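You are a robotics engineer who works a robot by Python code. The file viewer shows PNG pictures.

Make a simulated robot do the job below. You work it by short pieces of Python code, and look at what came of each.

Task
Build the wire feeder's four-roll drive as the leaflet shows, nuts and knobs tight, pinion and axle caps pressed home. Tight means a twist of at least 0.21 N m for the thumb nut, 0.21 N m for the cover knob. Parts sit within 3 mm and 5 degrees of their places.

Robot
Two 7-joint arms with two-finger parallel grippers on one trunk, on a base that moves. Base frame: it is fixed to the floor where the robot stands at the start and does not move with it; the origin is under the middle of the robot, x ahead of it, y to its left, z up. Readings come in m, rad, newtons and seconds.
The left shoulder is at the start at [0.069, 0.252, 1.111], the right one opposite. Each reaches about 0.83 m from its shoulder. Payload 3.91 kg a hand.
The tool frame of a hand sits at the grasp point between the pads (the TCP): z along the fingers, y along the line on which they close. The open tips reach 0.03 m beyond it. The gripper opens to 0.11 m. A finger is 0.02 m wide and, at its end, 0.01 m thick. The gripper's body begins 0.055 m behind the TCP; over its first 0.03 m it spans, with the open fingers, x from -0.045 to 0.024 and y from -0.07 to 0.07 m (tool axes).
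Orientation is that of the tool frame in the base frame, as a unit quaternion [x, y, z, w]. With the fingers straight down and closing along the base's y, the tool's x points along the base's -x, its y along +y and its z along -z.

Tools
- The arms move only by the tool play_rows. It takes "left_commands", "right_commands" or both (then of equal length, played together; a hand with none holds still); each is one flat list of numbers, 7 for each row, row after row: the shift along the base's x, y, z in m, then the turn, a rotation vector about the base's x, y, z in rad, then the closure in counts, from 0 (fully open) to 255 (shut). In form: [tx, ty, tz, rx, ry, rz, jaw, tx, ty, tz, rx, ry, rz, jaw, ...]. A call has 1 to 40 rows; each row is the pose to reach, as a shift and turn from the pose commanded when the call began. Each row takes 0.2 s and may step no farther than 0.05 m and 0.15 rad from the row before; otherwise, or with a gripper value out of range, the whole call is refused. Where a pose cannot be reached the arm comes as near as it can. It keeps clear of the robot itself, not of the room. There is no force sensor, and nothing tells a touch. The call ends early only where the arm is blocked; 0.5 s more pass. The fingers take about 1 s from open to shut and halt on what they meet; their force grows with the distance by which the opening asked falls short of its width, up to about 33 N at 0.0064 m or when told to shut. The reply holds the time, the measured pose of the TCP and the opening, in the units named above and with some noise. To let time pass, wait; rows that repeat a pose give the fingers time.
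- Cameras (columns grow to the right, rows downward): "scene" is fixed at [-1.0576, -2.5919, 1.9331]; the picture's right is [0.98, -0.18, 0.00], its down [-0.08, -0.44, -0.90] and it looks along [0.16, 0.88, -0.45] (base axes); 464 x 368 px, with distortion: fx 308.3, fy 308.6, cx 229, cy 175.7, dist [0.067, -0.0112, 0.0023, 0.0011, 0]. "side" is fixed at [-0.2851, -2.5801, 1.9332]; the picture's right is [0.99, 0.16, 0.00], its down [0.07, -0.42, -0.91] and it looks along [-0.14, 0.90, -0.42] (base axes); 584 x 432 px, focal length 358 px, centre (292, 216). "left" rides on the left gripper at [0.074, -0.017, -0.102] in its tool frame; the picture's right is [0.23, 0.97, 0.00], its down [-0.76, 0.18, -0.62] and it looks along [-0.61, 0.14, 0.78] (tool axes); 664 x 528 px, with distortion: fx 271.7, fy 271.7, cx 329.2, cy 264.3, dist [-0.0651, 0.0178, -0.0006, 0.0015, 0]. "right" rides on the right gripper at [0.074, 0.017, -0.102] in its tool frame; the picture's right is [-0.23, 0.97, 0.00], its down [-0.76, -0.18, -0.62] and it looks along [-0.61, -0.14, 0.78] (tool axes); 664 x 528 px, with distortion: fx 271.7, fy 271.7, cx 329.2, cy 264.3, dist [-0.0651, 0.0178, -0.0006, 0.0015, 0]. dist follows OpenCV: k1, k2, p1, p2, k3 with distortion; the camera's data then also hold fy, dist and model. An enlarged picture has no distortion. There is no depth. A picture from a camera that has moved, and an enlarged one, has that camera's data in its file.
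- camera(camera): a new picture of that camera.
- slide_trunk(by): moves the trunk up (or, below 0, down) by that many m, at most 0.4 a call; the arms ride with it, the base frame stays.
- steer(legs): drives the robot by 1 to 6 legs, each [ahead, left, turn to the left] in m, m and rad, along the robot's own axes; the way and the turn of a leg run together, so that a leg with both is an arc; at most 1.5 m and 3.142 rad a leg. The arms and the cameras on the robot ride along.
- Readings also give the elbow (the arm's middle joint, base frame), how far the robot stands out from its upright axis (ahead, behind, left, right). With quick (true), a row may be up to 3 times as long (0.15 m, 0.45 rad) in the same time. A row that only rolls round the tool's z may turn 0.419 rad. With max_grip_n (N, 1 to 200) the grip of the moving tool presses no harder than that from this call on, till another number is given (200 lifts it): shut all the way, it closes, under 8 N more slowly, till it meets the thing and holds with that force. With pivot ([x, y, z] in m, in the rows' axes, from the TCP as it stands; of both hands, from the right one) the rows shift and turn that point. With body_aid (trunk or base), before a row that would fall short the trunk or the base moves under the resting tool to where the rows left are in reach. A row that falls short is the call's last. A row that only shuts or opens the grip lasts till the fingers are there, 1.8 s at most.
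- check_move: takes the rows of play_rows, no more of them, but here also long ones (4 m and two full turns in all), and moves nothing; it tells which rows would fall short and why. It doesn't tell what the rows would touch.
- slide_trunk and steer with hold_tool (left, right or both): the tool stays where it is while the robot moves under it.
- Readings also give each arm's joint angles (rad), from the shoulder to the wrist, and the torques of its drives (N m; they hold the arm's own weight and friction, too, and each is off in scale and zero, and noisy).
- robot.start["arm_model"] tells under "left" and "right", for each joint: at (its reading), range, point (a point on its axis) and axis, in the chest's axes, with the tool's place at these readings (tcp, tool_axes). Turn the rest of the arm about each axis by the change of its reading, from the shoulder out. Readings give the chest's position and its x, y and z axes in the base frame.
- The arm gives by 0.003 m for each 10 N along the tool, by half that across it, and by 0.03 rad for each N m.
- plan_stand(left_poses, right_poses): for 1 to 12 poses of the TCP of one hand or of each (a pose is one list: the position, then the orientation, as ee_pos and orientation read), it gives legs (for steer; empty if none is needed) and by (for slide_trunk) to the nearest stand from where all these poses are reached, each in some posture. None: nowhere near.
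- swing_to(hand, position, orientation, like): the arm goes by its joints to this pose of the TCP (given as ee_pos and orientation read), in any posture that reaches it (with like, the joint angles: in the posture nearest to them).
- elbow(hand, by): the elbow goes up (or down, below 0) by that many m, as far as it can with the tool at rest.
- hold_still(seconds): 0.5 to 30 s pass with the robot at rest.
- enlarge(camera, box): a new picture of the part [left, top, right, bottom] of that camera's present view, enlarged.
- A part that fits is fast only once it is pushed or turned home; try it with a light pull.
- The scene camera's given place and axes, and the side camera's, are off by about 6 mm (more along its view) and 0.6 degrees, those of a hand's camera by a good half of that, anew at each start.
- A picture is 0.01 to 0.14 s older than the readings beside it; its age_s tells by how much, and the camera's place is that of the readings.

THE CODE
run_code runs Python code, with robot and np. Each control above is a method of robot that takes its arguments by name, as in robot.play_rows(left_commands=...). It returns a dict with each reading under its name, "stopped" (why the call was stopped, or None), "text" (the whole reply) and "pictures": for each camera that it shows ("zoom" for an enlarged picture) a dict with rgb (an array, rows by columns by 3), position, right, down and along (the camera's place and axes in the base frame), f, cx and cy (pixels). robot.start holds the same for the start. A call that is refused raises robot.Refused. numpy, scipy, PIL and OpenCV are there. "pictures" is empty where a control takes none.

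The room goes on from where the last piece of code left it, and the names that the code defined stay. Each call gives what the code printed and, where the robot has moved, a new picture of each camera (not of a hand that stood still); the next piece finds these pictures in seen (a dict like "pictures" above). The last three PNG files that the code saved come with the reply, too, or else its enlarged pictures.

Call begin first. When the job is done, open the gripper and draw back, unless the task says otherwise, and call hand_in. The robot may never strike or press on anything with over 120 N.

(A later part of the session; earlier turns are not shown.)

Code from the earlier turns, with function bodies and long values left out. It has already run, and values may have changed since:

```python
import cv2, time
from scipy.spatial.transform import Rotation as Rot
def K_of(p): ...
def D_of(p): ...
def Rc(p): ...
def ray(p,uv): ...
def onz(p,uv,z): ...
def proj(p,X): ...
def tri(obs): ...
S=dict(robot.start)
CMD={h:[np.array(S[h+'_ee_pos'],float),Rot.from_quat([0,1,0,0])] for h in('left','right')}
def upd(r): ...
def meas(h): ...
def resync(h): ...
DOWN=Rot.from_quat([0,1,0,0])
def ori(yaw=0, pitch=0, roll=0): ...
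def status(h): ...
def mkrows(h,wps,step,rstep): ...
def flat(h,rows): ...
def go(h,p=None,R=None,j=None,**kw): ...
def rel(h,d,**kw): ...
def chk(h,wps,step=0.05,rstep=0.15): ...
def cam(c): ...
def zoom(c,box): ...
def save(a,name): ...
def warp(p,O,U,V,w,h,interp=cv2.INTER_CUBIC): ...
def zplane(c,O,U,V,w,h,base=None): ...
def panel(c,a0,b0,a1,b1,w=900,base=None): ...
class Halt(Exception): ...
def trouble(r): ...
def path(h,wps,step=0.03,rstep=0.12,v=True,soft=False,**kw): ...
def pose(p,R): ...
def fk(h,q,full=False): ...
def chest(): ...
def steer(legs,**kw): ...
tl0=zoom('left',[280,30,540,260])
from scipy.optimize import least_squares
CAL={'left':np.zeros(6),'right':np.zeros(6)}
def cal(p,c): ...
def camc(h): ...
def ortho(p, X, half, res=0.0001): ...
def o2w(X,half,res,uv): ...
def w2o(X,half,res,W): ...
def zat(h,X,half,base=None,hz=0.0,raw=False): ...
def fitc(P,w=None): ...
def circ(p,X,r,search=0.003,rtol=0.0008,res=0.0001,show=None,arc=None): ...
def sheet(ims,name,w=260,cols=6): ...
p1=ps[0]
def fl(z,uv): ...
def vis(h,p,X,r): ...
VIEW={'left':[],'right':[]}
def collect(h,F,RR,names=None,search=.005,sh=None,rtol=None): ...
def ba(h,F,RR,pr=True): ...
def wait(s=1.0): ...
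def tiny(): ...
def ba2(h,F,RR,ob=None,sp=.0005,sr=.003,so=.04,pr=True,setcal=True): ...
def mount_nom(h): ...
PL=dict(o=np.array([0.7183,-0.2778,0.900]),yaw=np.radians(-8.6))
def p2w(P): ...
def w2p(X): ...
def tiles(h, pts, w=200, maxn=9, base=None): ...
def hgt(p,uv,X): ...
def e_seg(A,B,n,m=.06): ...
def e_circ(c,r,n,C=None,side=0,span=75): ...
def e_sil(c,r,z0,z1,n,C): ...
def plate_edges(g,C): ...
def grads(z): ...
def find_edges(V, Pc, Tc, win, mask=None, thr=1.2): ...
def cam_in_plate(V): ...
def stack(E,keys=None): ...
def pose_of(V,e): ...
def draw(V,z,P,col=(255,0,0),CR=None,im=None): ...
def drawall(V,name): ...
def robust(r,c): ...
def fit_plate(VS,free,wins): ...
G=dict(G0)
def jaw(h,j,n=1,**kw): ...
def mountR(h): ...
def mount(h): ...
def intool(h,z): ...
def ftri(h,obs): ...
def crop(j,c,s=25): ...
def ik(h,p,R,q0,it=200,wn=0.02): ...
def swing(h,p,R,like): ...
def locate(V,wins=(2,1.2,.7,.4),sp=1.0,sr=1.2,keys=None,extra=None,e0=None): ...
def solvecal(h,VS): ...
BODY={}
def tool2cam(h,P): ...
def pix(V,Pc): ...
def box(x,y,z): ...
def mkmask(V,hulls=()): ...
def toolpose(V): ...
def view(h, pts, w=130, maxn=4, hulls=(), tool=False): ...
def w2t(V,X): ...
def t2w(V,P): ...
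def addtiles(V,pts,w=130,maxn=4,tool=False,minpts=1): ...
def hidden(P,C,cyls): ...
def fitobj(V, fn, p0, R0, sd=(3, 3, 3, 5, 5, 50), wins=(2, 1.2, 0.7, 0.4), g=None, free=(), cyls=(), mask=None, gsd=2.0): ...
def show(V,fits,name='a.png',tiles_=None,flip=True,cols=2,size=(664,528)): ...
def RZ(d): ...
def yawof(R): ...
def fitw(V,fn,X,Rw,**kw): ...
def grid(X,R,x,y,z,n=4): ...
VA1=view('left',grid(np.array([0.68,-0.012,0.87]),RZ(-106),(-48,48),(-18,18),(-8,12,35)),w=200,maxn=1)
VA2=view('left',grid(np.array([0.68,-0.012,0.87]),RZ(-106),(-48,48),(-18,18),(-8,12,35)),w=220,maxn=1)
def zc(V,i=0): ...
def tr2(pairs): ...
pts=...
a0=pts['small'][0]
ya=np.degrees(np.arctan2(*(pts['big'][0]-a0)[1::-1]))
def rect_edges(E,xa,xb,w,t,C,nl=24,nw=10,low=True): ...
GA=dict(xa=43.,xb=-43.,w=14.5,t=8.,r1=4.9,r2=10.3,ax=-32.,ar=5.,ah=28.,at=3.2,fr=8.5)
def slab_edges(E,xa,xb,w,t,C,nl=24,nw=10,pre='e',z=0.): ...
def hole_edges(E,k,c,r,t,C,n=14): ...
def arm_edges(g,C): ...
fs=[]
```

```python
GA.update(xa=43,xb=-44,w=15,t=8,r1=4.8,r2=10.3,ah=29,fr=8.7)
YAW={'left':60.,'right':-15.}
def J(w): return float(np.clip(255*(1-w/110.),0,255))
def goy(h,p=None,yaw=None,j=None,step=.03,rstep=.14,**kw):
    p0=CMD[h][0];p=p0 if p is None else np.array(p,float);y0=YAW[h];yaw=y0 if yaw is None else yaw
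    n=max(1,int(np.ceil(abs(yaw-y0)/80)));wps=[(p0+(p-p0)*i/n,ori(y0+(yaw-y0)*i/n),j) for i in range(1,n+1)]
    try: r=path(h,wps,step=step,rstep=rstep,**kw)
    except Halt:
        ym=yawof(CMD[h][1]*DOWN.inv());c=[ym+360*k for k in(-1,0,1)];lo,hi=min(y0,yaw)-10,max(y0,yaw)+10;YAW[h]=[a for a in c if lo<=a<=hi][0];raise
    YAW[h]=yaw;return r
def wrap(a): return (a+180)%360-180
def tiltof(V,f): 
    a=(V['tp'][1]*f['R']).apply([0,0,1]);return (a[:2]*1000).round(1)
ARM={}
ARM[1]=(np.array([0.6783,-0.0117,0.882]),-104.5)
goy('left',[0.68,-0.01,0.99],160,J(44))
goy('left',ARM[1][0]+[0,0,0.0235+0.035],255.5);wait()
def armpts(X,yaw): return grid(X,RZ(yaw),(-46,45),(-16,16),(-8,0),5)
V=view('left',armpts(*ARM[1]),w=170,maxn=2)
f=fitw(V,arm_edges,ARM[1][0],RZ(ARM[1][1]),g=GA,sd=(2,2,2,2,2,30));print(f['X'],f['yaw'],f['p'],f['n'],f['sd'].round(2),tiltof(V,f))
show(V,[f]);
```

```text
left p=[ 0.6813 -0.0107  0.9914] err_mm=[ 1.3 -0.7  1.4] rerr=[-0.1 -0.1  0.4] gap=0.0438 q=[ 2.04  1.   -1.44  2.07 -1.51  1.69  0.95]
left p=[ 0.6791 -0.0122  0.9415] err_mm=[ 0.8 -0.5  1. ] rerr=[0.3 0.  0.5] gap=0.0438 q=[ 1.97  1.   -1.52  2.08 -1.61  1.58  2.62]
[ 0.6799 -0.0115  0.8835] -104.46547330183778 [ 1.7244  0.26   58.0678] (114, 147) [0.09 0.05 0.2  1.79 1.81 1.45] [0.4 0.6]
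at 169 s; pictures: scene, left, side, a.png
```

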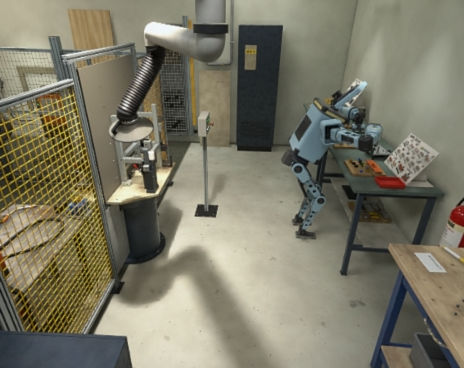

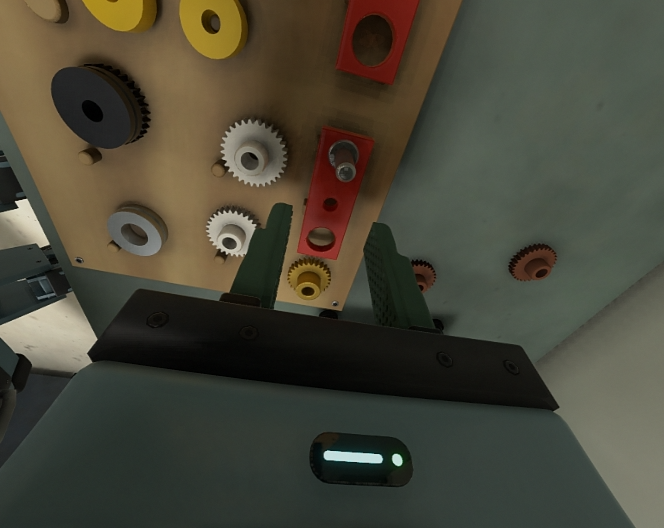

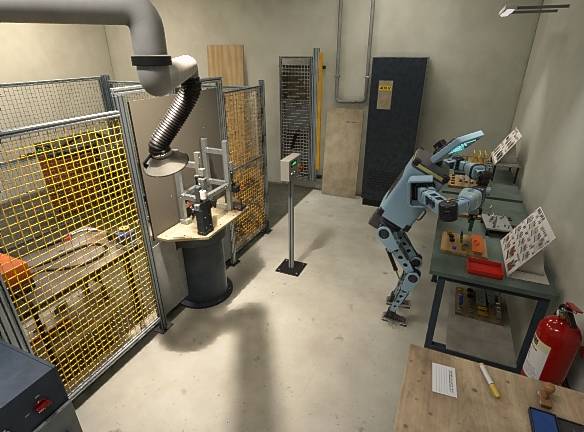

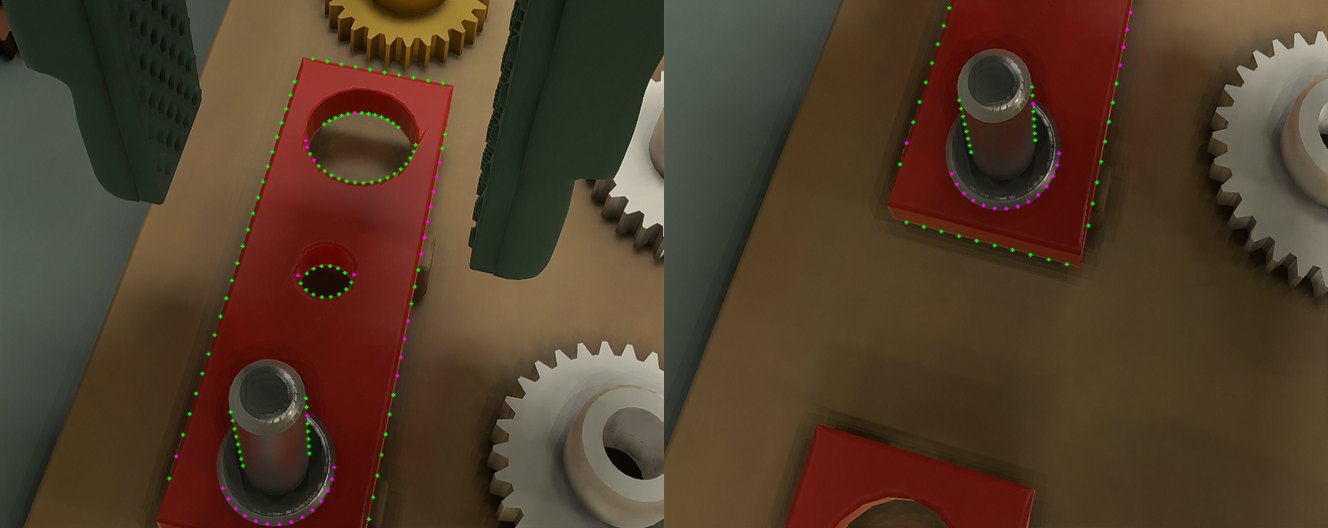

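```python
def servo(h,V,f,pdes,yaw=None,step=.012,**kw):
    # move so that the fitted object's origin comes to pdes (tool mm); yaw: turn (deg) to add
    Rt=V['tp'][1];dy=0 if yaw is None else yaw
    d=(Rt.apply(f['p'])-(RZ(dy)*Rt).apply(np.array(pdes,float)))/1000
    return goy(h,V['cmd'][0]+d,YAW[h]+dy,step=step,**kw)
def tyaw(V): return yawof(V['tp'][1]*DOWN.inv())
def refit(V,fn,f,**kw): return fitw(V,fn,f['X'],RZ(f['yaw']),**kw)
servo('left',V,f,[0,0,24.5],wrap(f['yaw']-tyaw(V)));wait()
V=view('left',armpts(f['X'],f['yaw']),w=200,maxn=2)
f=refit(V,arm_edges,f,g=GA,sd=(2,2,2,2,2,30));print(f['X'],f['yaw'],tyaw(V),f['p'],f['n'])
show(V,[f]);
```

```text
left p=[ 0.6802 -0.0102  0.9076] err_mm=[ 1.2 -0.2  0.7] rerr=[ 0.2 -0.   0.6] gap=0.0438 q=[ 1.9   1.   -1.55  2.07 -1.68  1.53  2.61]
[ 0.6805 -0.0118  0.8827] -104.48037925557314 -104.20600941023793 [-0.2596  1.1658 24.2958] (121, 145)
at 171 s; pictures: scene, left, side, a.png
```

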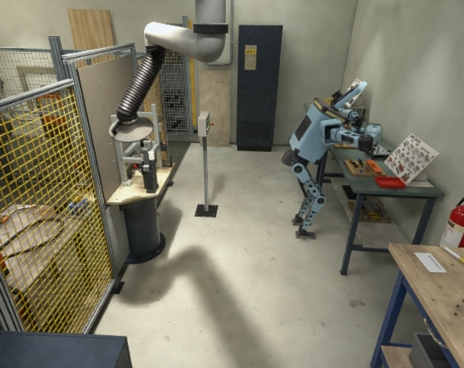

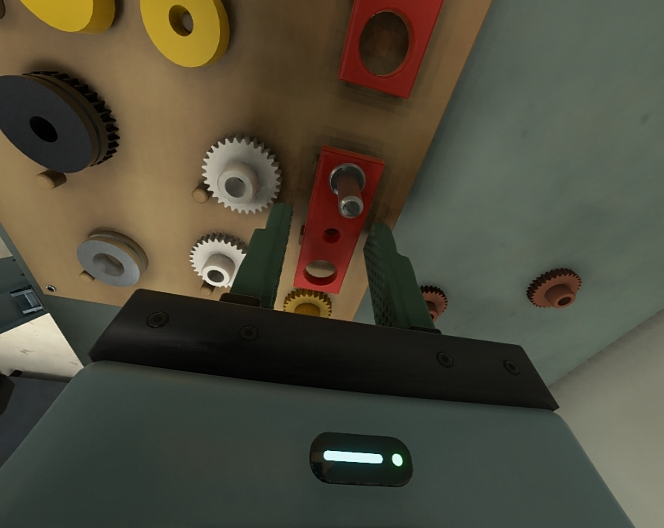

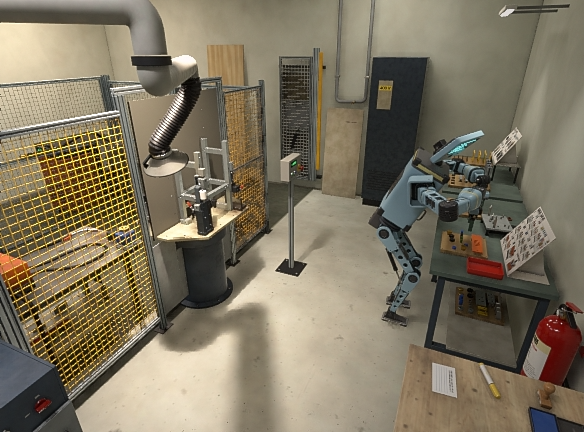

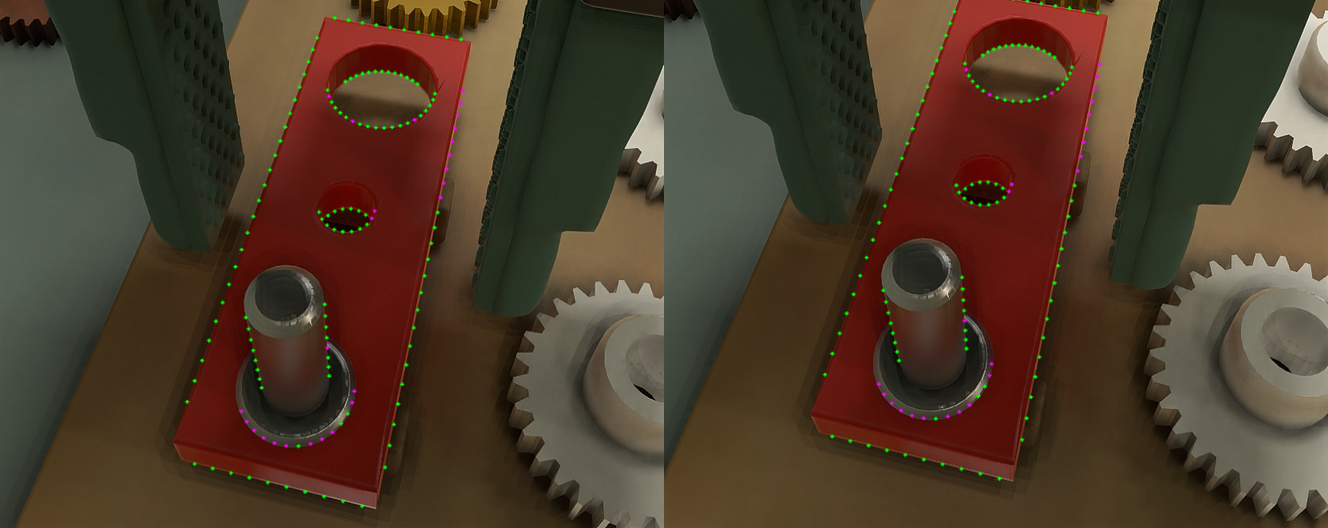

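```python
servo('left',V,f,[0,0,23.3],0)
jaw('left',255,max_grip_n=200);wait(.5)
rel('left',[0,0,.04],step=.012);wait()
def inhand(h,fn,g,p0,R0,pts,w=200,maxn=1,sd=(2,2,2,15,15,30),**kw):
    V=view(h,R0.apply(pts)+p0,w=w,maxn=maxn,tool=True);f=fitobj(V,fn,p0,R0,g=g,sd=sd,**kw)
    f['tilt']=(f['R'].apply([0,0,1])[:2]*1000).round(1);return V,f
RT0=DOWN.inv()
APTS=box(np.linspace(-46,45,5),np.linspace(-16,16,3),(-8,0))
V,fh=inhand('left',arm_edges,GA,[0,0,23.3],RT0,APTS);print(S['left_finger_gap'],fh['p'],fh['tilt'],fh['x'].round(2),fh['n'],fh['sd'].round(2))
show(V,[fh]);
```

```text
left p=[ 0.6808 -0.0111  0.9067] err_mm=[ 0.7 -0.5  0.8] rerr=[ 0.3 -0.2  0.6] gap=0.0438 q=[ 1.9   1.   -1.55  2.06 -1.68  1.53  2.61]
left p=[ 0.6807 -0.0112  0.9068] err_mm=[ 0.6 -0.6  0.9] rerr=[ 0.2 -0.1  0.2] gap=0.0294 q=[ 1.9   1.   -1.55  2.06 -1.68  1.53  2.6 ]
left p=[ 0.6792 -0.0113  0.9465] err_mm=[-0.9 -0.7  0.6] rerr=[ 0.1 -0.1  0.2] gap=0.0293 q=[ 1.96  1.   -1.49  2.08 -1.6   1.6   2.61]
0.0293 [ 0.2554  0.1122 23.5554] [12.  -8.6] [ -0.26   0.11  -0.26   8.6  -11.99   2.8 ] (98, 111) [0.13 0.06 0.28 4.48 4.22 1.62]
at 175 s; pictures: scene, left, side, a.png
```

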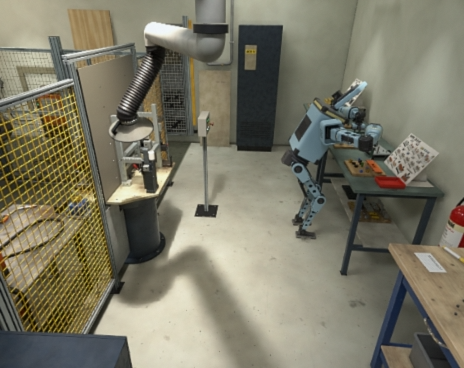

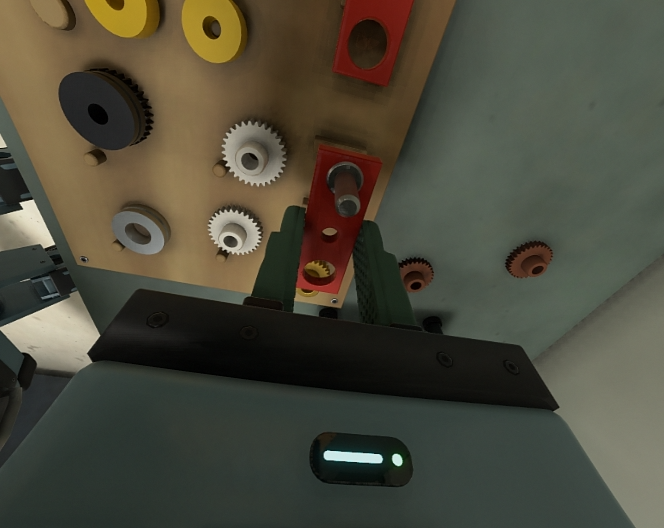

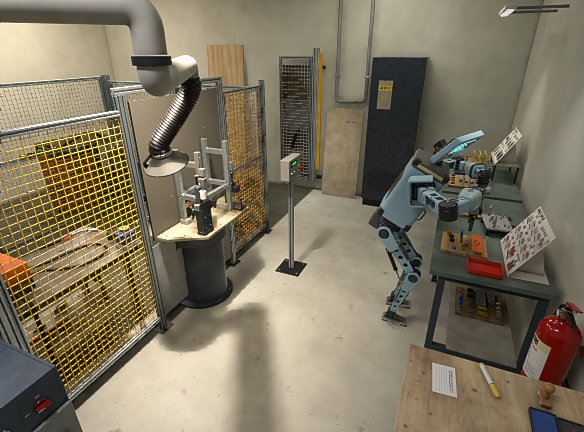

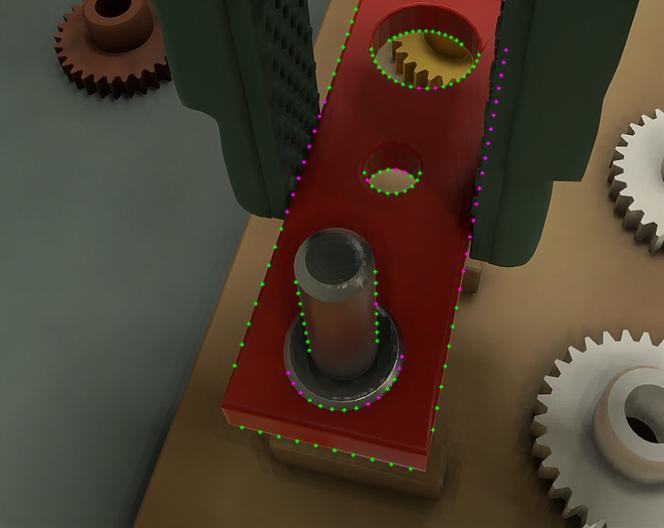

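```python
PYAW=np.degrees(PL['yaw']);RPW=Rot.from_euler('z',PL['yaw'])
CYL=[(-30,96,6.5,0,60),(-30,-96,6.5,0,60)]
SKIP=set()
EXTRA=[]
def plate_fn(g,C):
    E={k:v for k,v in plate_edges(g,C).items() if k not in SKIP and k.split('_')[0] not in SKIP}
    for fn in EXTRA: E.update(fn(C))
    return E
def see_plate(h,hulls=(),w=200,maxn=3,V=None,wins=(2.5,1.5,.8,.4)):
    if V is None: V=view(h,np.zeros((0,3)),tool=True,maxn=0)
    m0=V['mask'];V['mask']=mkmask(V,hulls)
    C=w2p(cal(V['base'],CAL[h])['position']);P=stack(plate_fn(G,C))[0];P=P[~hidden(P,C,CYL)]
    addtiles(V,p2w(P),w,maxn,minpts=8)
    f=fitw(V,plate_fn,PL['o'],RPW,g=G,sd=(1.2,1.2,1.2,1.3,1.3,1.5),cyls=CYL,wins=wins);V['mask']=m0
    return V,f
def in_plate(fp,p,R=None):
    q=fp['R'].inv().apply(p-fp['p']);return q if R is None else (q,fp['R'].inv()*R)
def hull_of(fh,pts): return fh['R'].apply(pts)+fh['p']
AH=[box((-44,43),(-15,15),(-8,0)),box((-37,-27),(-5,5),(0,29))]
def arm_state(maxn=3):
    global fh
    V,fh=inhand('left',arm_edges,GA,fh['p'],RT0,APTS,sd=(.5,.5,.5,10,10,10),wins=(1,.6,.4))
    V,fp=see_plate('left',[hull_of(fh,a) for a in AH],V=V,maxn=maxn)
    q,Rq=in_plate(fp,fh['R'].apply([0,0,-8])+fh['p'],fh['R'])
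    print('hand',fh['p'].round(2),fh['tilt'],fh['n'],'| plate n',fp['n'],'sd',fp['sd'][:3].round(2),'dx',fp['x'].round(1),'\n  hole bottom in plate',q.round(2),'yaw',round(yawof(Rq),2),'tilt',(Rq.apply([0,0,1])[:2]*1000).round(1))
    return V,fp,q,Rq
goy('left',[0.68,-0.02,1.04],200)
goy('left',[0.70,-0.10,1.045],60)
tg=p2w([38.38,-60.24,0])
goy('left',[tg[0],tg[1],1.045],-55+PYAW)
goy('left',tg+[0,0,.0315+.036],step=.02);wait()
V,fp,q,Rq=arm_state();show(V,[fp,fh]);
```

```text
left p=[ 0.6797 -0.0197  1.0411] err_mm=[-0.3  0.3  1.1] rerr=[-0.2 -0.   0.5] gap=0.0293 q=[ 2.12  0.96 -1.38  2.03 -1.41  1.78  1.67]
left p=[ 0.701  -0.1001  1.0454] err_mm=[ 1.  -0.1  0.4] rerr=[ 0.2 -0.   0.4] gap=0.0293 q=[ 2.13  0.7  -1.39  1.85 -1.44  1.79 -0.7 ]
left p=[ 0.7456 -0.3408  1.0467] err_mm=[-1.   1.7  1.7] rerr=[-0.1 -0.1  1.1] gap=0.0293 q=[ 2.17 -0.09 -1.42  0.91 -1.56  1.75 -3.  ]
left p=[ 0.7462 -0.3391  0.9665] err_mm=[-0.4  3.4  0.4] rerr=[-0.1 -0.1  1.4] gap=0.0293 q=[ 2.04 -0.06 -1.48  0.98 -1.62  1.64 -2.97]
hand [ 0.29  0.12 23.62] [12.7 -8. ] (103, 113) | plate n (230, 266) sd [0.03 0.03 0.07] dx [-0.5  1.6  0.3  1.  -0.2  0.9] 
  hole bottom in plate [ 37.76 -59.23  35.35] yaw -53.58 tilt [-14.1   6.2]
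at 187 s; pictures: scene, left, side, a.png
```

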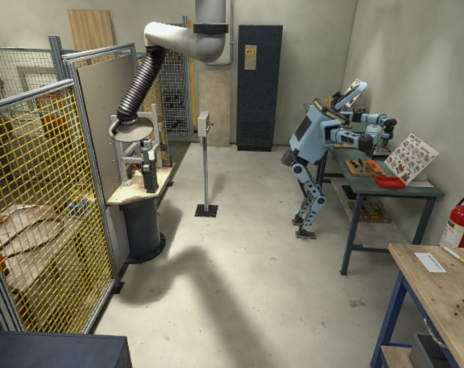

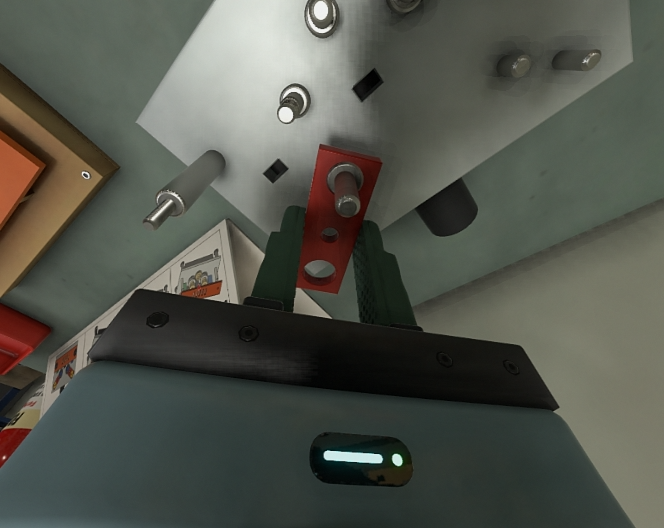

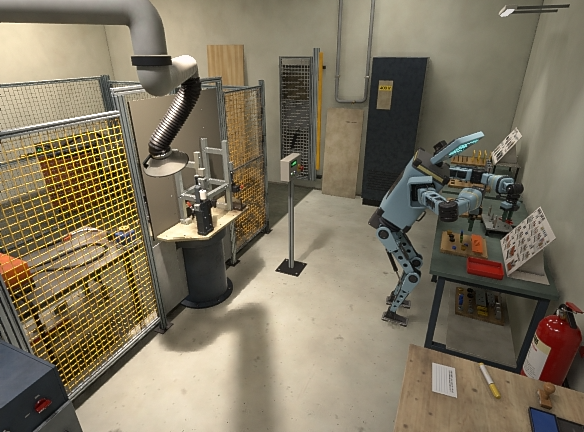

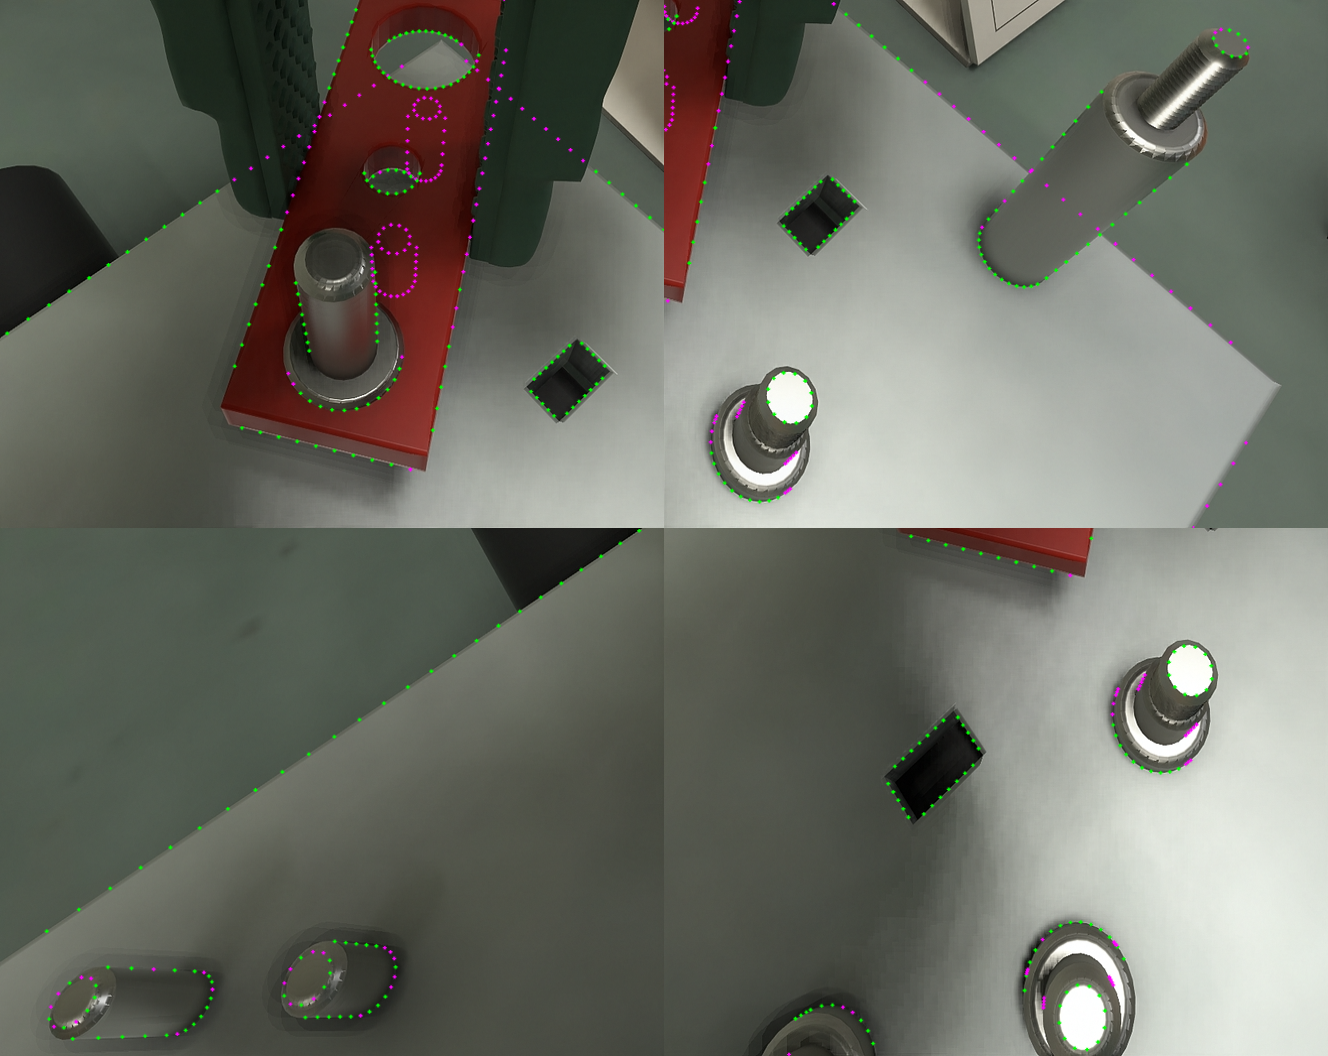

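```python
def pmove(h,d,dyaw=0,step=.008,**kw):
    return goy(h,CMD[h][0]+RPW.apply(np.array(d,float)/1000),YAW[h]+dyaw,step=step,**kw)
tq=np.array([38.38,-60.24,18.5])
pmove('left',tq-q,-55-yawof(Rq));wait()
V,fp,q,Rq=arm_state(2);tiny()
```

```text
left p=[ 0.7469 -0.3408  0.9506] err_mm=[-0.2  2.8  1.3] rerr=[ 0.1 -0.1  1.3] gap=0.0293 q=[ 2.01 -0.06 -1.5   0.98 -1.64  1.61 -3.  ]
hand [ 0.26  0.15 23.74] [12.6 -8.8] (106, 113) | plate n (174, 200) sd [0.03 0.04 0.07] dx [ 0.2  1.6  1.2 -0.2 -1.2 -1. ] 
  hole bottom in plate [ 37.92 -60.57  18.42] yaw -55.08 tilt [-15.4   5.4]
at 189 s; pictures: scene, left, side, z.png
```

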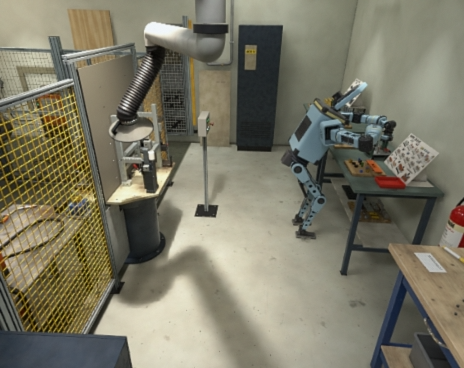

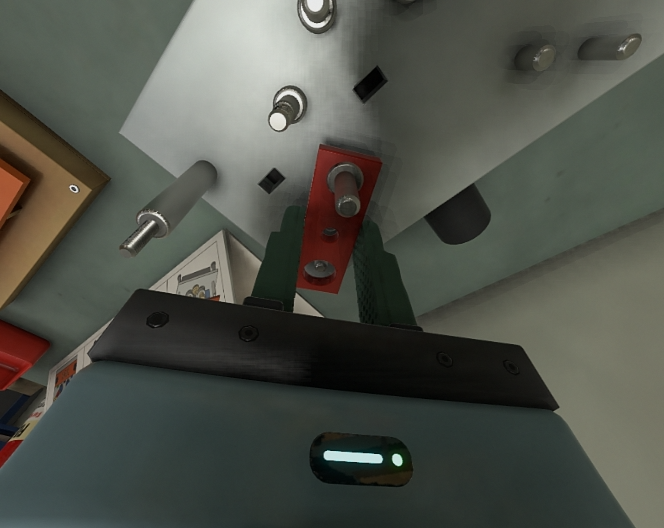

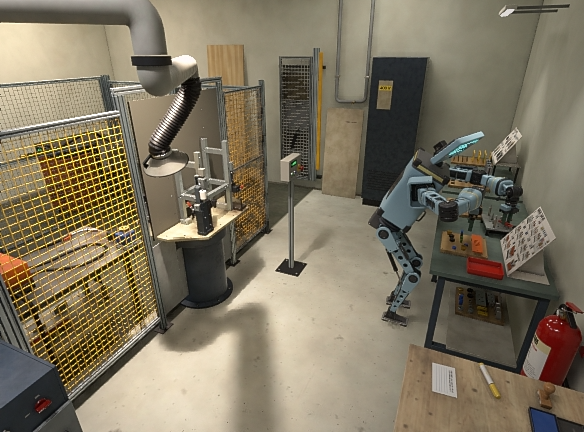

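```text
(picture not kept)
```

```python
tq[2]=11.5
pmove('left',tq-q,0,step=.002);wait(.7)
V,fp,q,Rq=arm_state(2)
if abs(q[2]-11.5)<1.2 and abs(fh['p'][2]-23.7)<.6:
    tq[2]=0.9
    pmove('left',(tq-q)*[.5,.5,1],0,step=.003);wait(.7)
    V,fp,q,Rq=arm_state(2)
show(V,[],tiles_=[0]);
```

```text
left p=[ 0.7474 -0.3432  0.943 ] err_mm=[-0.2  0.2  0.6] rerr=[0.  0.  1.2] gap=0.0293 q=[ 2.   -0.06 -1.51  0.97 -1.64  1.6  -3.  ]
hand [ 0.22  0.16 23.83] [14.1 -9.8] (100, 115) | plate n (170, 200) sd [0.03 0.04 0.07] dx [ 0.2  0.7  0.8  0.6 -0.9 -0.7] 
  hole bottom in plate [ 38.64 -60.78  11.61] yaw -55.1 tilt [-16.9   5.8]
left p=[ 0.7474 -0.3421  0.9321] err_mm=[-0.1  1.   0.5] rerr=[0.  0.  1.3] gap=0.0293 q=[ 2.   -0.06 -1.56  0.97 -1.61  1.56 -3.01]
hand [ 0.09  0.17 23.85] [11.6 -7.1] (82, 107) | plate n (156, 181) sd [0.03 0.04 0.07] dx [ 0.5  0.5  0.4  0.2 -0.2  0.3] 
  hole bottom in plate [ 39.03 -60.3    0.92] yaw -55.09 tilt [-12.4   5.2]
at 192 s; pictures: scene, left, side, a.png
```

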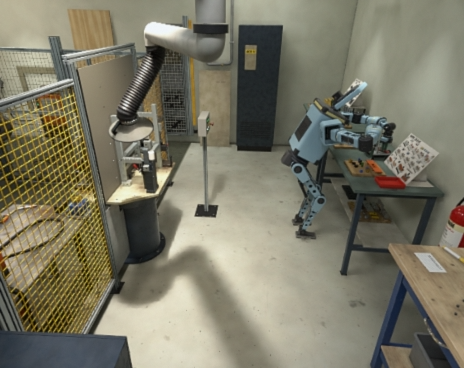

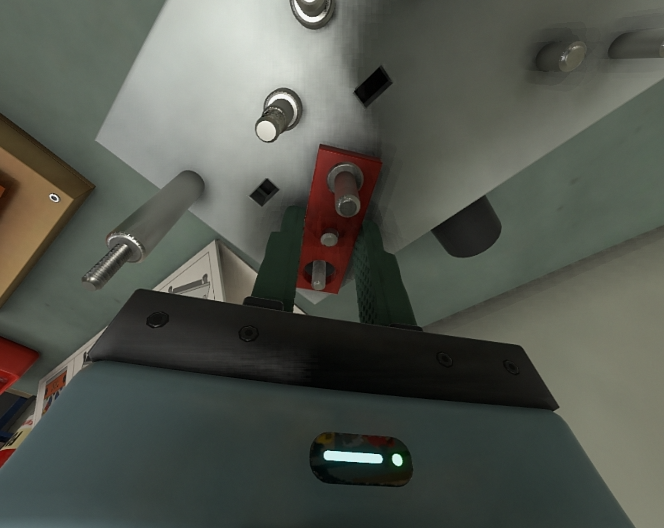

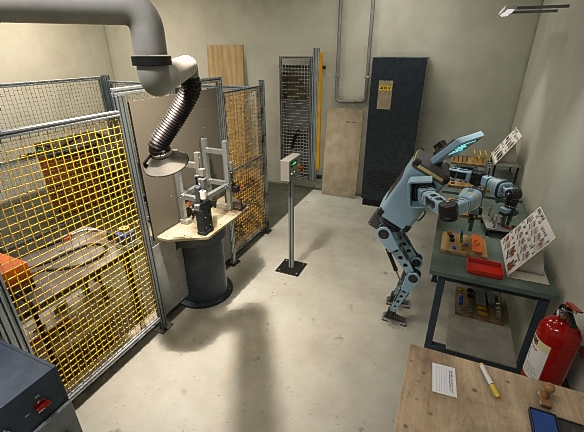

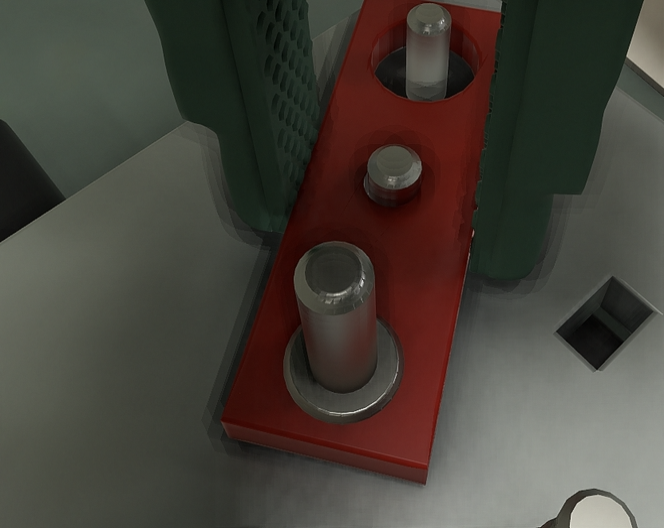

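```python
pmove('left',[-.3,0,-.6],0,v=False)
jaw('left',J(40),2,v=False);wait(.5)
pmove('left',[0,0,45],0,step=.012);wait()
def check_arm(s,h='left'):
    X=p2w([38.38,s*60.24,8]);V=view(h,armpts(X,s*55+PYAW),w=170,maxn=1)
    V,fp=see_plate(h,V=V,maxn=2)
    f=fitobj(V,arm_edges,fp['R'].apply([38.38,s*60.24,8])+fp['p'],fp['R']*RZ(s*55),g=GA,sd=(1,1,1,10,10,40))
    q,Rq=in_plate(fp,f['p'],f['R']);print('arm top in plate',q.round(2),'yaw',round(yawof(Rq),2),'tilt',(Rq.apply([0,0,1])[:2]*1000).round(1),f['n'],fp['n'],fp['x'].round(1));return V,f,fp
SKIP|={'pivR_base','pivR_sil','bushR_base'}
V,f,fp=check_arm(-1);show(V,[f],tiles_=[0]);
```

```text
left p=[ 0.7454 -0.3424  0.9757] err_mm=[-1.8  0.7 -0.3] rerr=[-0.1 -0.1  1.2] gap=0.0403 q=[ 2.07 -0.06 -1.52  0.97 -1.57  1.63 -3.  ]
arm top in plate [ 38.95 -60.18   7.45] yaw -55.06 tilt [-5.3  2.9] (102, 138) (190, 242) [-0.1  1.  -0.  -0.2 -0.8  0.6]
at 196 s; pictures: scene, left, side, a.png
```

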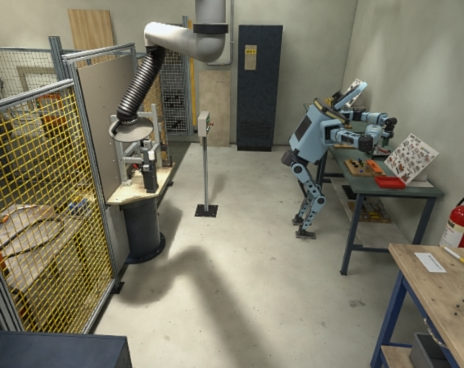

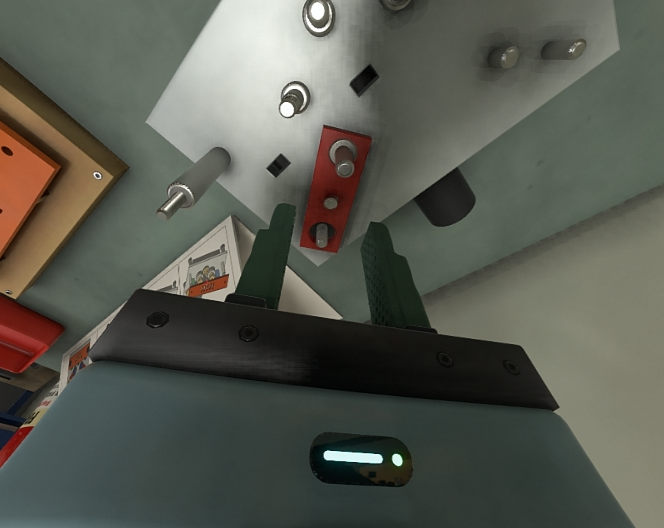

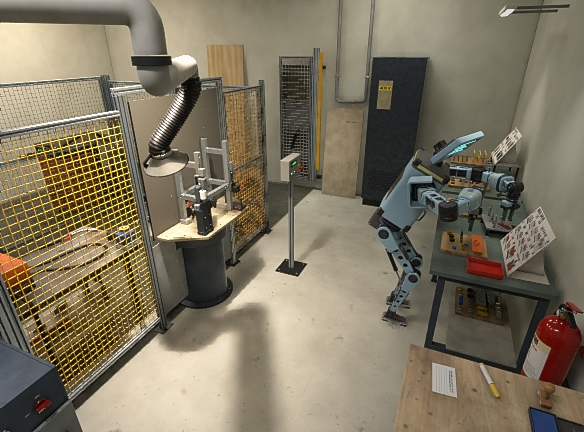

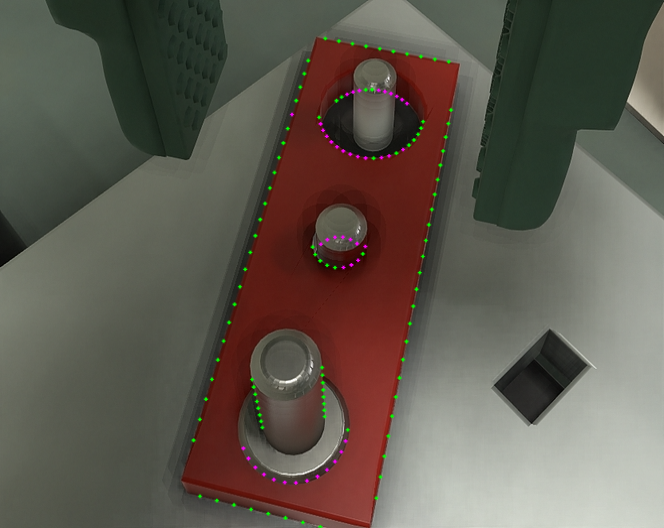

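```python
X2=onz(cal(p1,CAL['left']),(390,250),.882);print(X2)
goy('left',[CMD['left'][0][0],CMD['left'][0][1],1.04],-60)
goy('left',[0.70,-0.10,1.045],60,J(44))
goy('left',[0.70,0.08,1.0],200)
goy('left',X2+[0,0,0.0235+0.035],255.5);wait()
V=view('left',armpts(X2,-104.5),w=200,maxn=1)
f=fitw(V,arm_edges,X2,RZ(-104.5),g=GA,sd=(3,3,2,2,2,50),wins=(4,3,2,1,.5));print(f['X'],f['yaw'],f['p'],f['n'],f['sd'].round(2),tiltof(V,f))
show(V,[f]);
```

```text
[0.7078 0.1009 0.882 ]
left p=[ 0.7475 -0.3424  1.043 ] err_mm=[0.3 0.7 3. ] rerr=[0.  0.  1.3] gap=0.0403 q=[ 2.17 -0.09 -1.47  0.9  -1.52  1.72 -2.94]
left p=[ 0.6989 -0.099   1.046 ] err_mm=[-1.1  1.   1. ] rerr=[-0.2  0.1  1.1] gap=0.0443 q=[ 2.21  0.71 -1.49  1.86 -1.39  1.72 -0.7 ]
left p=[0.6998 0.082  1.0001] err_mm=[-0.2  2.   0.1] rerr=[-0.2 -0.   1.3] gap=0.0443 q=[ 2.12  1.22 -1.51  2.01 -1.48  1.69  1.39]
left p=[0.7085 0.1032 0.9412] err_mm=[0.7 2.3 0.7] rerr=[-0.1 -0.1  1.3] gap=0.0443 q=[ 1.98  1.26 -1.52  1.99 -1.59  1.57  2.28]
[0.7087 0.1003 0.8837] -104.39937648889205 [-1.7355  1.1516 57.7914] (115, 147) [0.1  0.05 0.21 1.79 1.78 1.42] [-0.1  0.7]
at 208 s; pictures: scene, left, side, a.png
```

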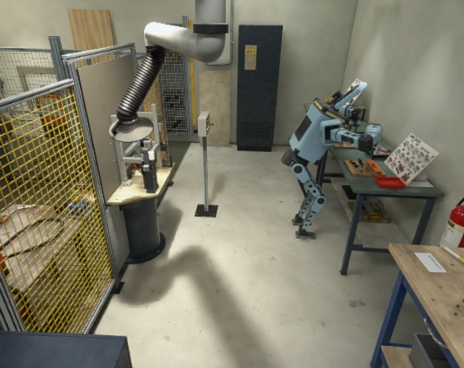

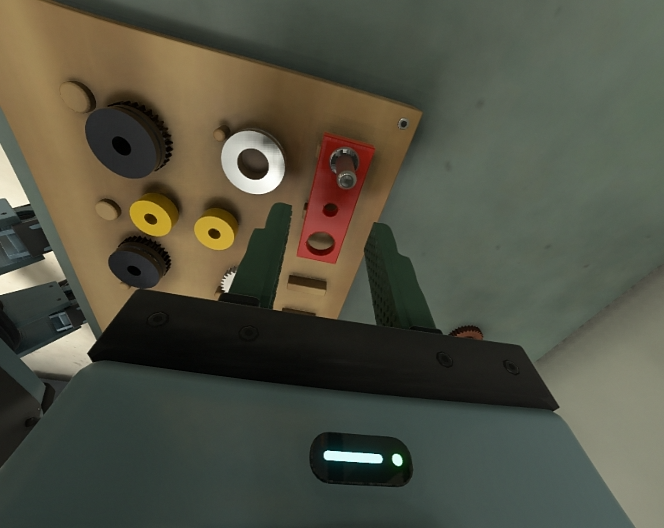

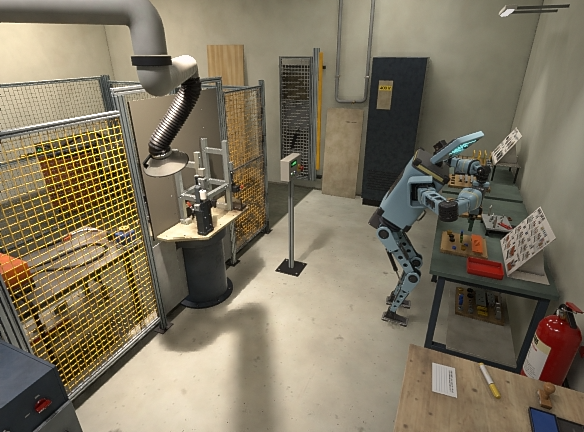

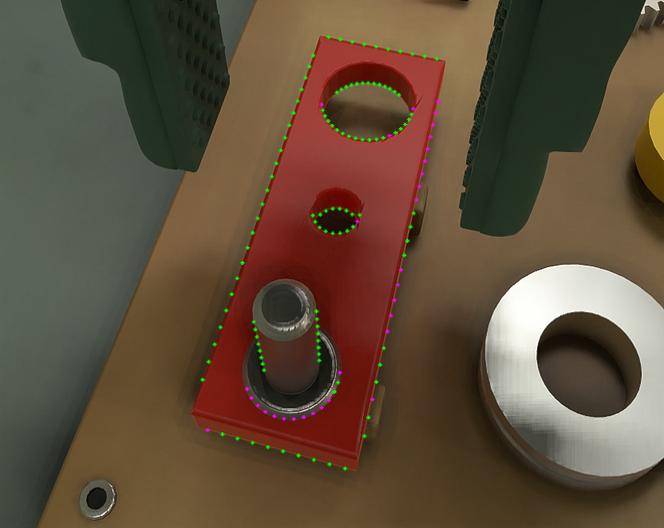

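```python
def sync(h):
    p,R=meas(h);ym=yawof(R*DOWN.inv());YAW[h]+=wrap(ym-YAW[h]);CMD[h][1]=R
sync('left')
servo('left',V,f,[0,0,24.5],wrap(f['yaw']-tyaw(V)));wait(.7)
V=view('left',armpts(f['X'],f['yaw']),w=200,maxn=1)
f=refit(V,arm_edges,f,g=GA,sd=(2,2,2,2,2,30));print(f['X'],f['yaw'],tyaw(V),f['p'],f['n'])
servo('left',V,f,[0,0,23.3],0)
jaw('left',255);wait(.5)
rel('left',[0,0,.04],step=.012);wait(.7)
V,fh=inhand('left',arm_edges,GA,[0,0,23.3],RT0,APTS);print(S['left_finger_gap'],fh['p'],fh['tilt'],fh['n'])
assert abs(S['left_finger_gap']-.0295)<.002
goy('left',[0.70,0.08,1.04],200)
tg=p2w([38.38,60.24,0])
goy('left',[tg[0],tg[1],1.045],55+PYAW)
goy('left',tg+[0,0,.0315+.036],step=.02);wait()
V,fp,q,Rq=arm_state();show(V,[fp,fh],size=(500,398));
```

```text
left p=[0.7081 0.1002 0.9082] err_mm=[-0.4  1.3  1. ] rerr=[0.  0.2 0.1] gap=0.0443 q=[ 2.    1.25 -1.63  1.98 -1.62  1.48  2.27]
[0.7088 0.1001 0.8836] -104.53222045419216 -104.48217212209458 [ 0.2985  0.9309 24.6701] (115, 144)
left p=[0.709  0.101  0.9065] err_mm=[-0.5  2.1  0.7] rerr=[0.  0.2 0.1] gap=0.0443 q=[ 2.    1.25 -1.64  1.98 -1.62  1.48  2.27]
left p=[0.709  0.1011 0.9065] err_mm=[-0.5  2.2  0.7] rerr=[0.  0.2 0.1] gap=0.0295 q=[ 2.    1.25 -1.63  1.98 -1.62  1.48  2.27]
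left p=[0.7096 0.101  0.9469] err_mm=[0.1 2.1 1.1] rerr=[0.  0.2 0.1] gap=0.0295 q=[ 2.06  1.26 -1.58  1.99 -1.56  1.58  2.27]
0.0295 [-0.1678  0.1701 23.857 ] [11.8 -8.7] (94, 111)
left p=[0.6996 0.082  1.0404] err_mm=[-0.4  2.   0.4] rerr=[ 0.1  0.2 -0.2] gap=0.0295 q=[ 2.12  1.2  -1.4   1.98 -1.44  1.79  1.37]
left p=[ 0.765  -0.2212  1.0442] err_mm=[ 0.3  2.2 -0.8] rerr=[-0.3 -0.2 -0.2] gap=0.0295 q=[ 2.09  0.29 -1.4   1.31 -1.56  1.77 -1.08]
left p=[ 0.7654 -0.2196  0.9669] err_mm=[0.7 3.8 0.8] rerr=[-0.3  0.1 -0.1] gap=0.0295 q=[ 1.97  0.31 -1.46  1.35 -1.64  1.65 -1.08]
hand [ 0.03  0.17 23.9 ] [ 14.3 -11.8] (102, 115) | plate n (205, 224) sd [0.04 0.04 0.09] dx [-0.1  0.6  0.8 -1.  -0.7 -0.5] 
  hole bottom in plate [38.09 62.64 35.53] yaw 54.89 tilt [  3.2 -13.3]
at 221 s; pictures: scene, left, side, a.png
```

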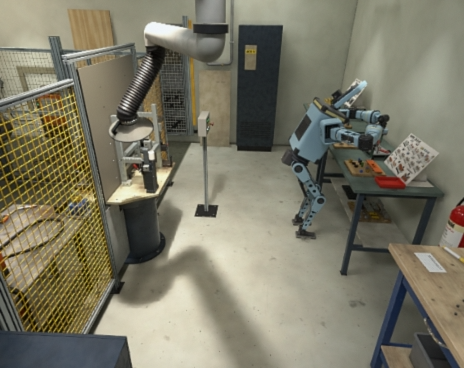

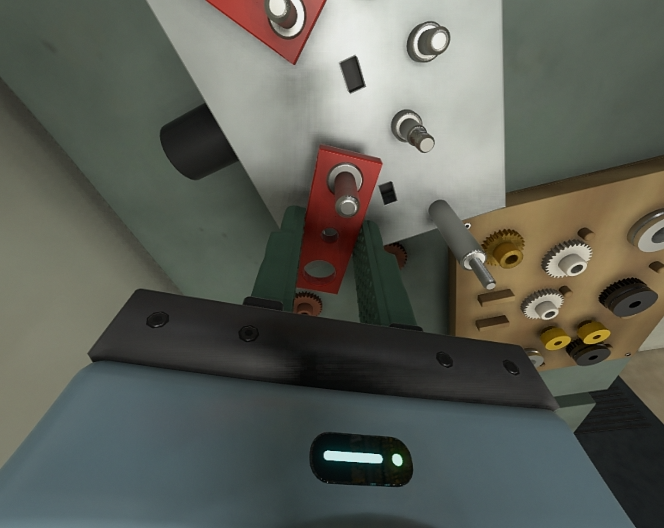

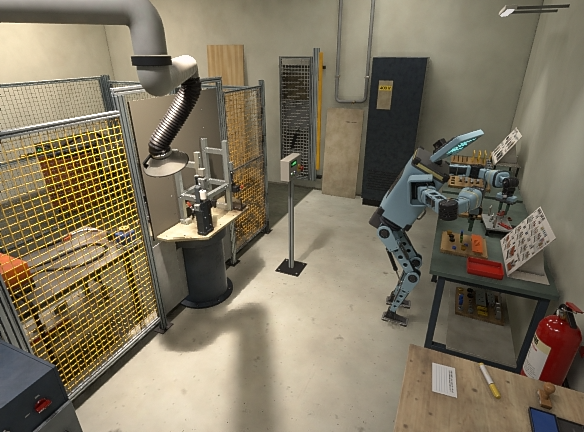

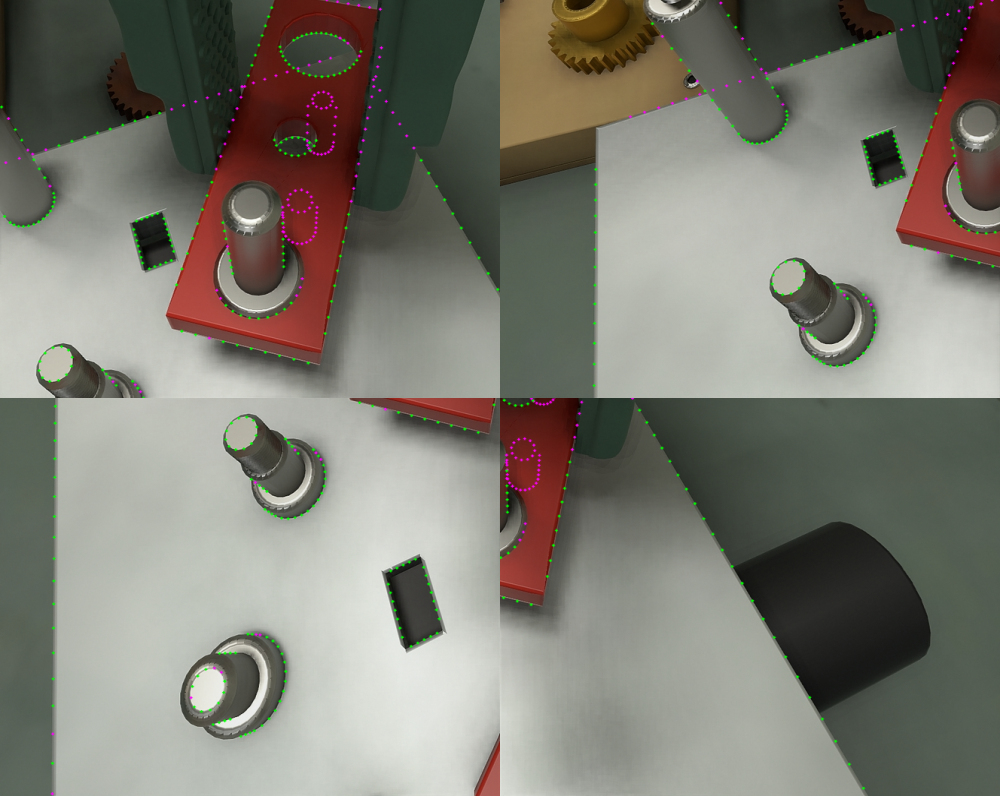

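```python
tq=np.array([38.38,60.24,19.])
pmove('left',tq-q,55-yawof(Rq),v=False);wait()
V,fp,q,Rq=arm_state(2)
for i in range(3):
    if np.linalg.norm((tq-q)[:2])<.5: break
    pmove('left',tq-q,0,v=False);wait(.7);V,fp,q,Rq=arm_state(2)
z0=fh['p'][2]
tq[2]=11.5
pmove('left',(tq-q)*[.7,.7,1],0,step=.002,v=False);wait(.7)
V,fp,q,Rq=arm_state(2)
assert abs(q[2]-11.5)<1.2 and abs(fh['p'][2]-z0)<.6
tq[2]=0.6
pmove('left',(tq-q)*[.5,.5,1],0,step=.003,v=False);wait(.7)
V,fp,q,Rq=arm_state(2)
assert q[2]<1.5
jaw('left',J(40),2,v=False);wait(.5)
pmove('left',[0,0,45],0,step=.012);wait()
SKIP|={'pivL_base','pivL_sil','bushL_base'}
V,f,fp=check_arm(1);show(V,[f],tiles_=[0]);
```

```text
hand [ 0.05  0.17 23.88] [ 2.9 -6.6] (103, 122) | plate n (186, 203) sd [0.04 0.04 0.11] dx [ 0.8  0.   0.1 -0.6 -0.2  0. ] 
  hole bottom in plate [38.91 59.28 18.63] yaw 54.97 tilt [ 6.  -1.5]
hand [ 0.05  0.17 23.87] [ 3.1 -6.7] (103, 122) | plate n (184, 203) sd [0.04 0.04 0.12] dx [ 0.3  0.4 -0.  -0.2 -0.7  1.3] 
  hole bottom in plate [37.88 60.27 19.3 ] yaw 54.98 tilt [ 4.8 -1.4]
hand [ 0.06  0.17 23.86] [ 2.9 -6.8] (103, 122) | plate n (181, 202) sd [0.04 0.04 0.12] dx [ 0.5  0.7  0.1 -0.2 -0.9  1.3] 
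  hole bottom in plate [37.85 60.23 19.06] yaw 54.98 tilt [ 5.3 -1.3]
hand [ 0.06  0.17 23.86] [ 2.6 -6.4] (104, 123) | plate n (183, 201) sd [0.04 0.04 0.12] dx [ 0.5  0.6  0.1 -0.1 -0.8  1.3] 
  hole bottom in plate [37.89 60.26 19.13] yaw 54.98 tilt [ 4.8 -0.7]
hand [ 0.06  0.19 23.89] [ 4.3 -7.7] (87, 117) | plate n (184, 201) sd [0.04 0.04 0.11] dx [-0.1  0.3  0.6 -0.2 -0.4  0.5] 
  hole bottom in plate [38.84 60.31 11.6 ] yaw 54.97 tilt [ 5.4 -3.4]
hand [-0.05  0.19 23.87] [ 3.  -6.3] (81, 112) | plate n (172, 192) sd [0.04 0.04 0.12] dx [ 1.   0.5  0.6  0.4 -0.1  0.5] 
  hole bottom in plate [38.25 60.24  0.73] yaw 54.97 tilt [ 4.8 -1.8]
left p=[ 0.7642 -0.2231  0.9783] err_mm=[-1.2  2.   2.3] rerr=[-0.3  0.  -0.2] gap=0.0405 q=[ 1.99  0.3  -1.44  1.34 -1.63  1.67 -1.08]
arm top in plate [38.19 60.16  7.37] yaw 55.07 tilt [ 4.8 -7.4] (96, 137) (231, 266) [ 0.5 -0.5  0.6 -0.4 -1.5  0.8]
at 234 s; pictures: scene, left, side, a.png
```

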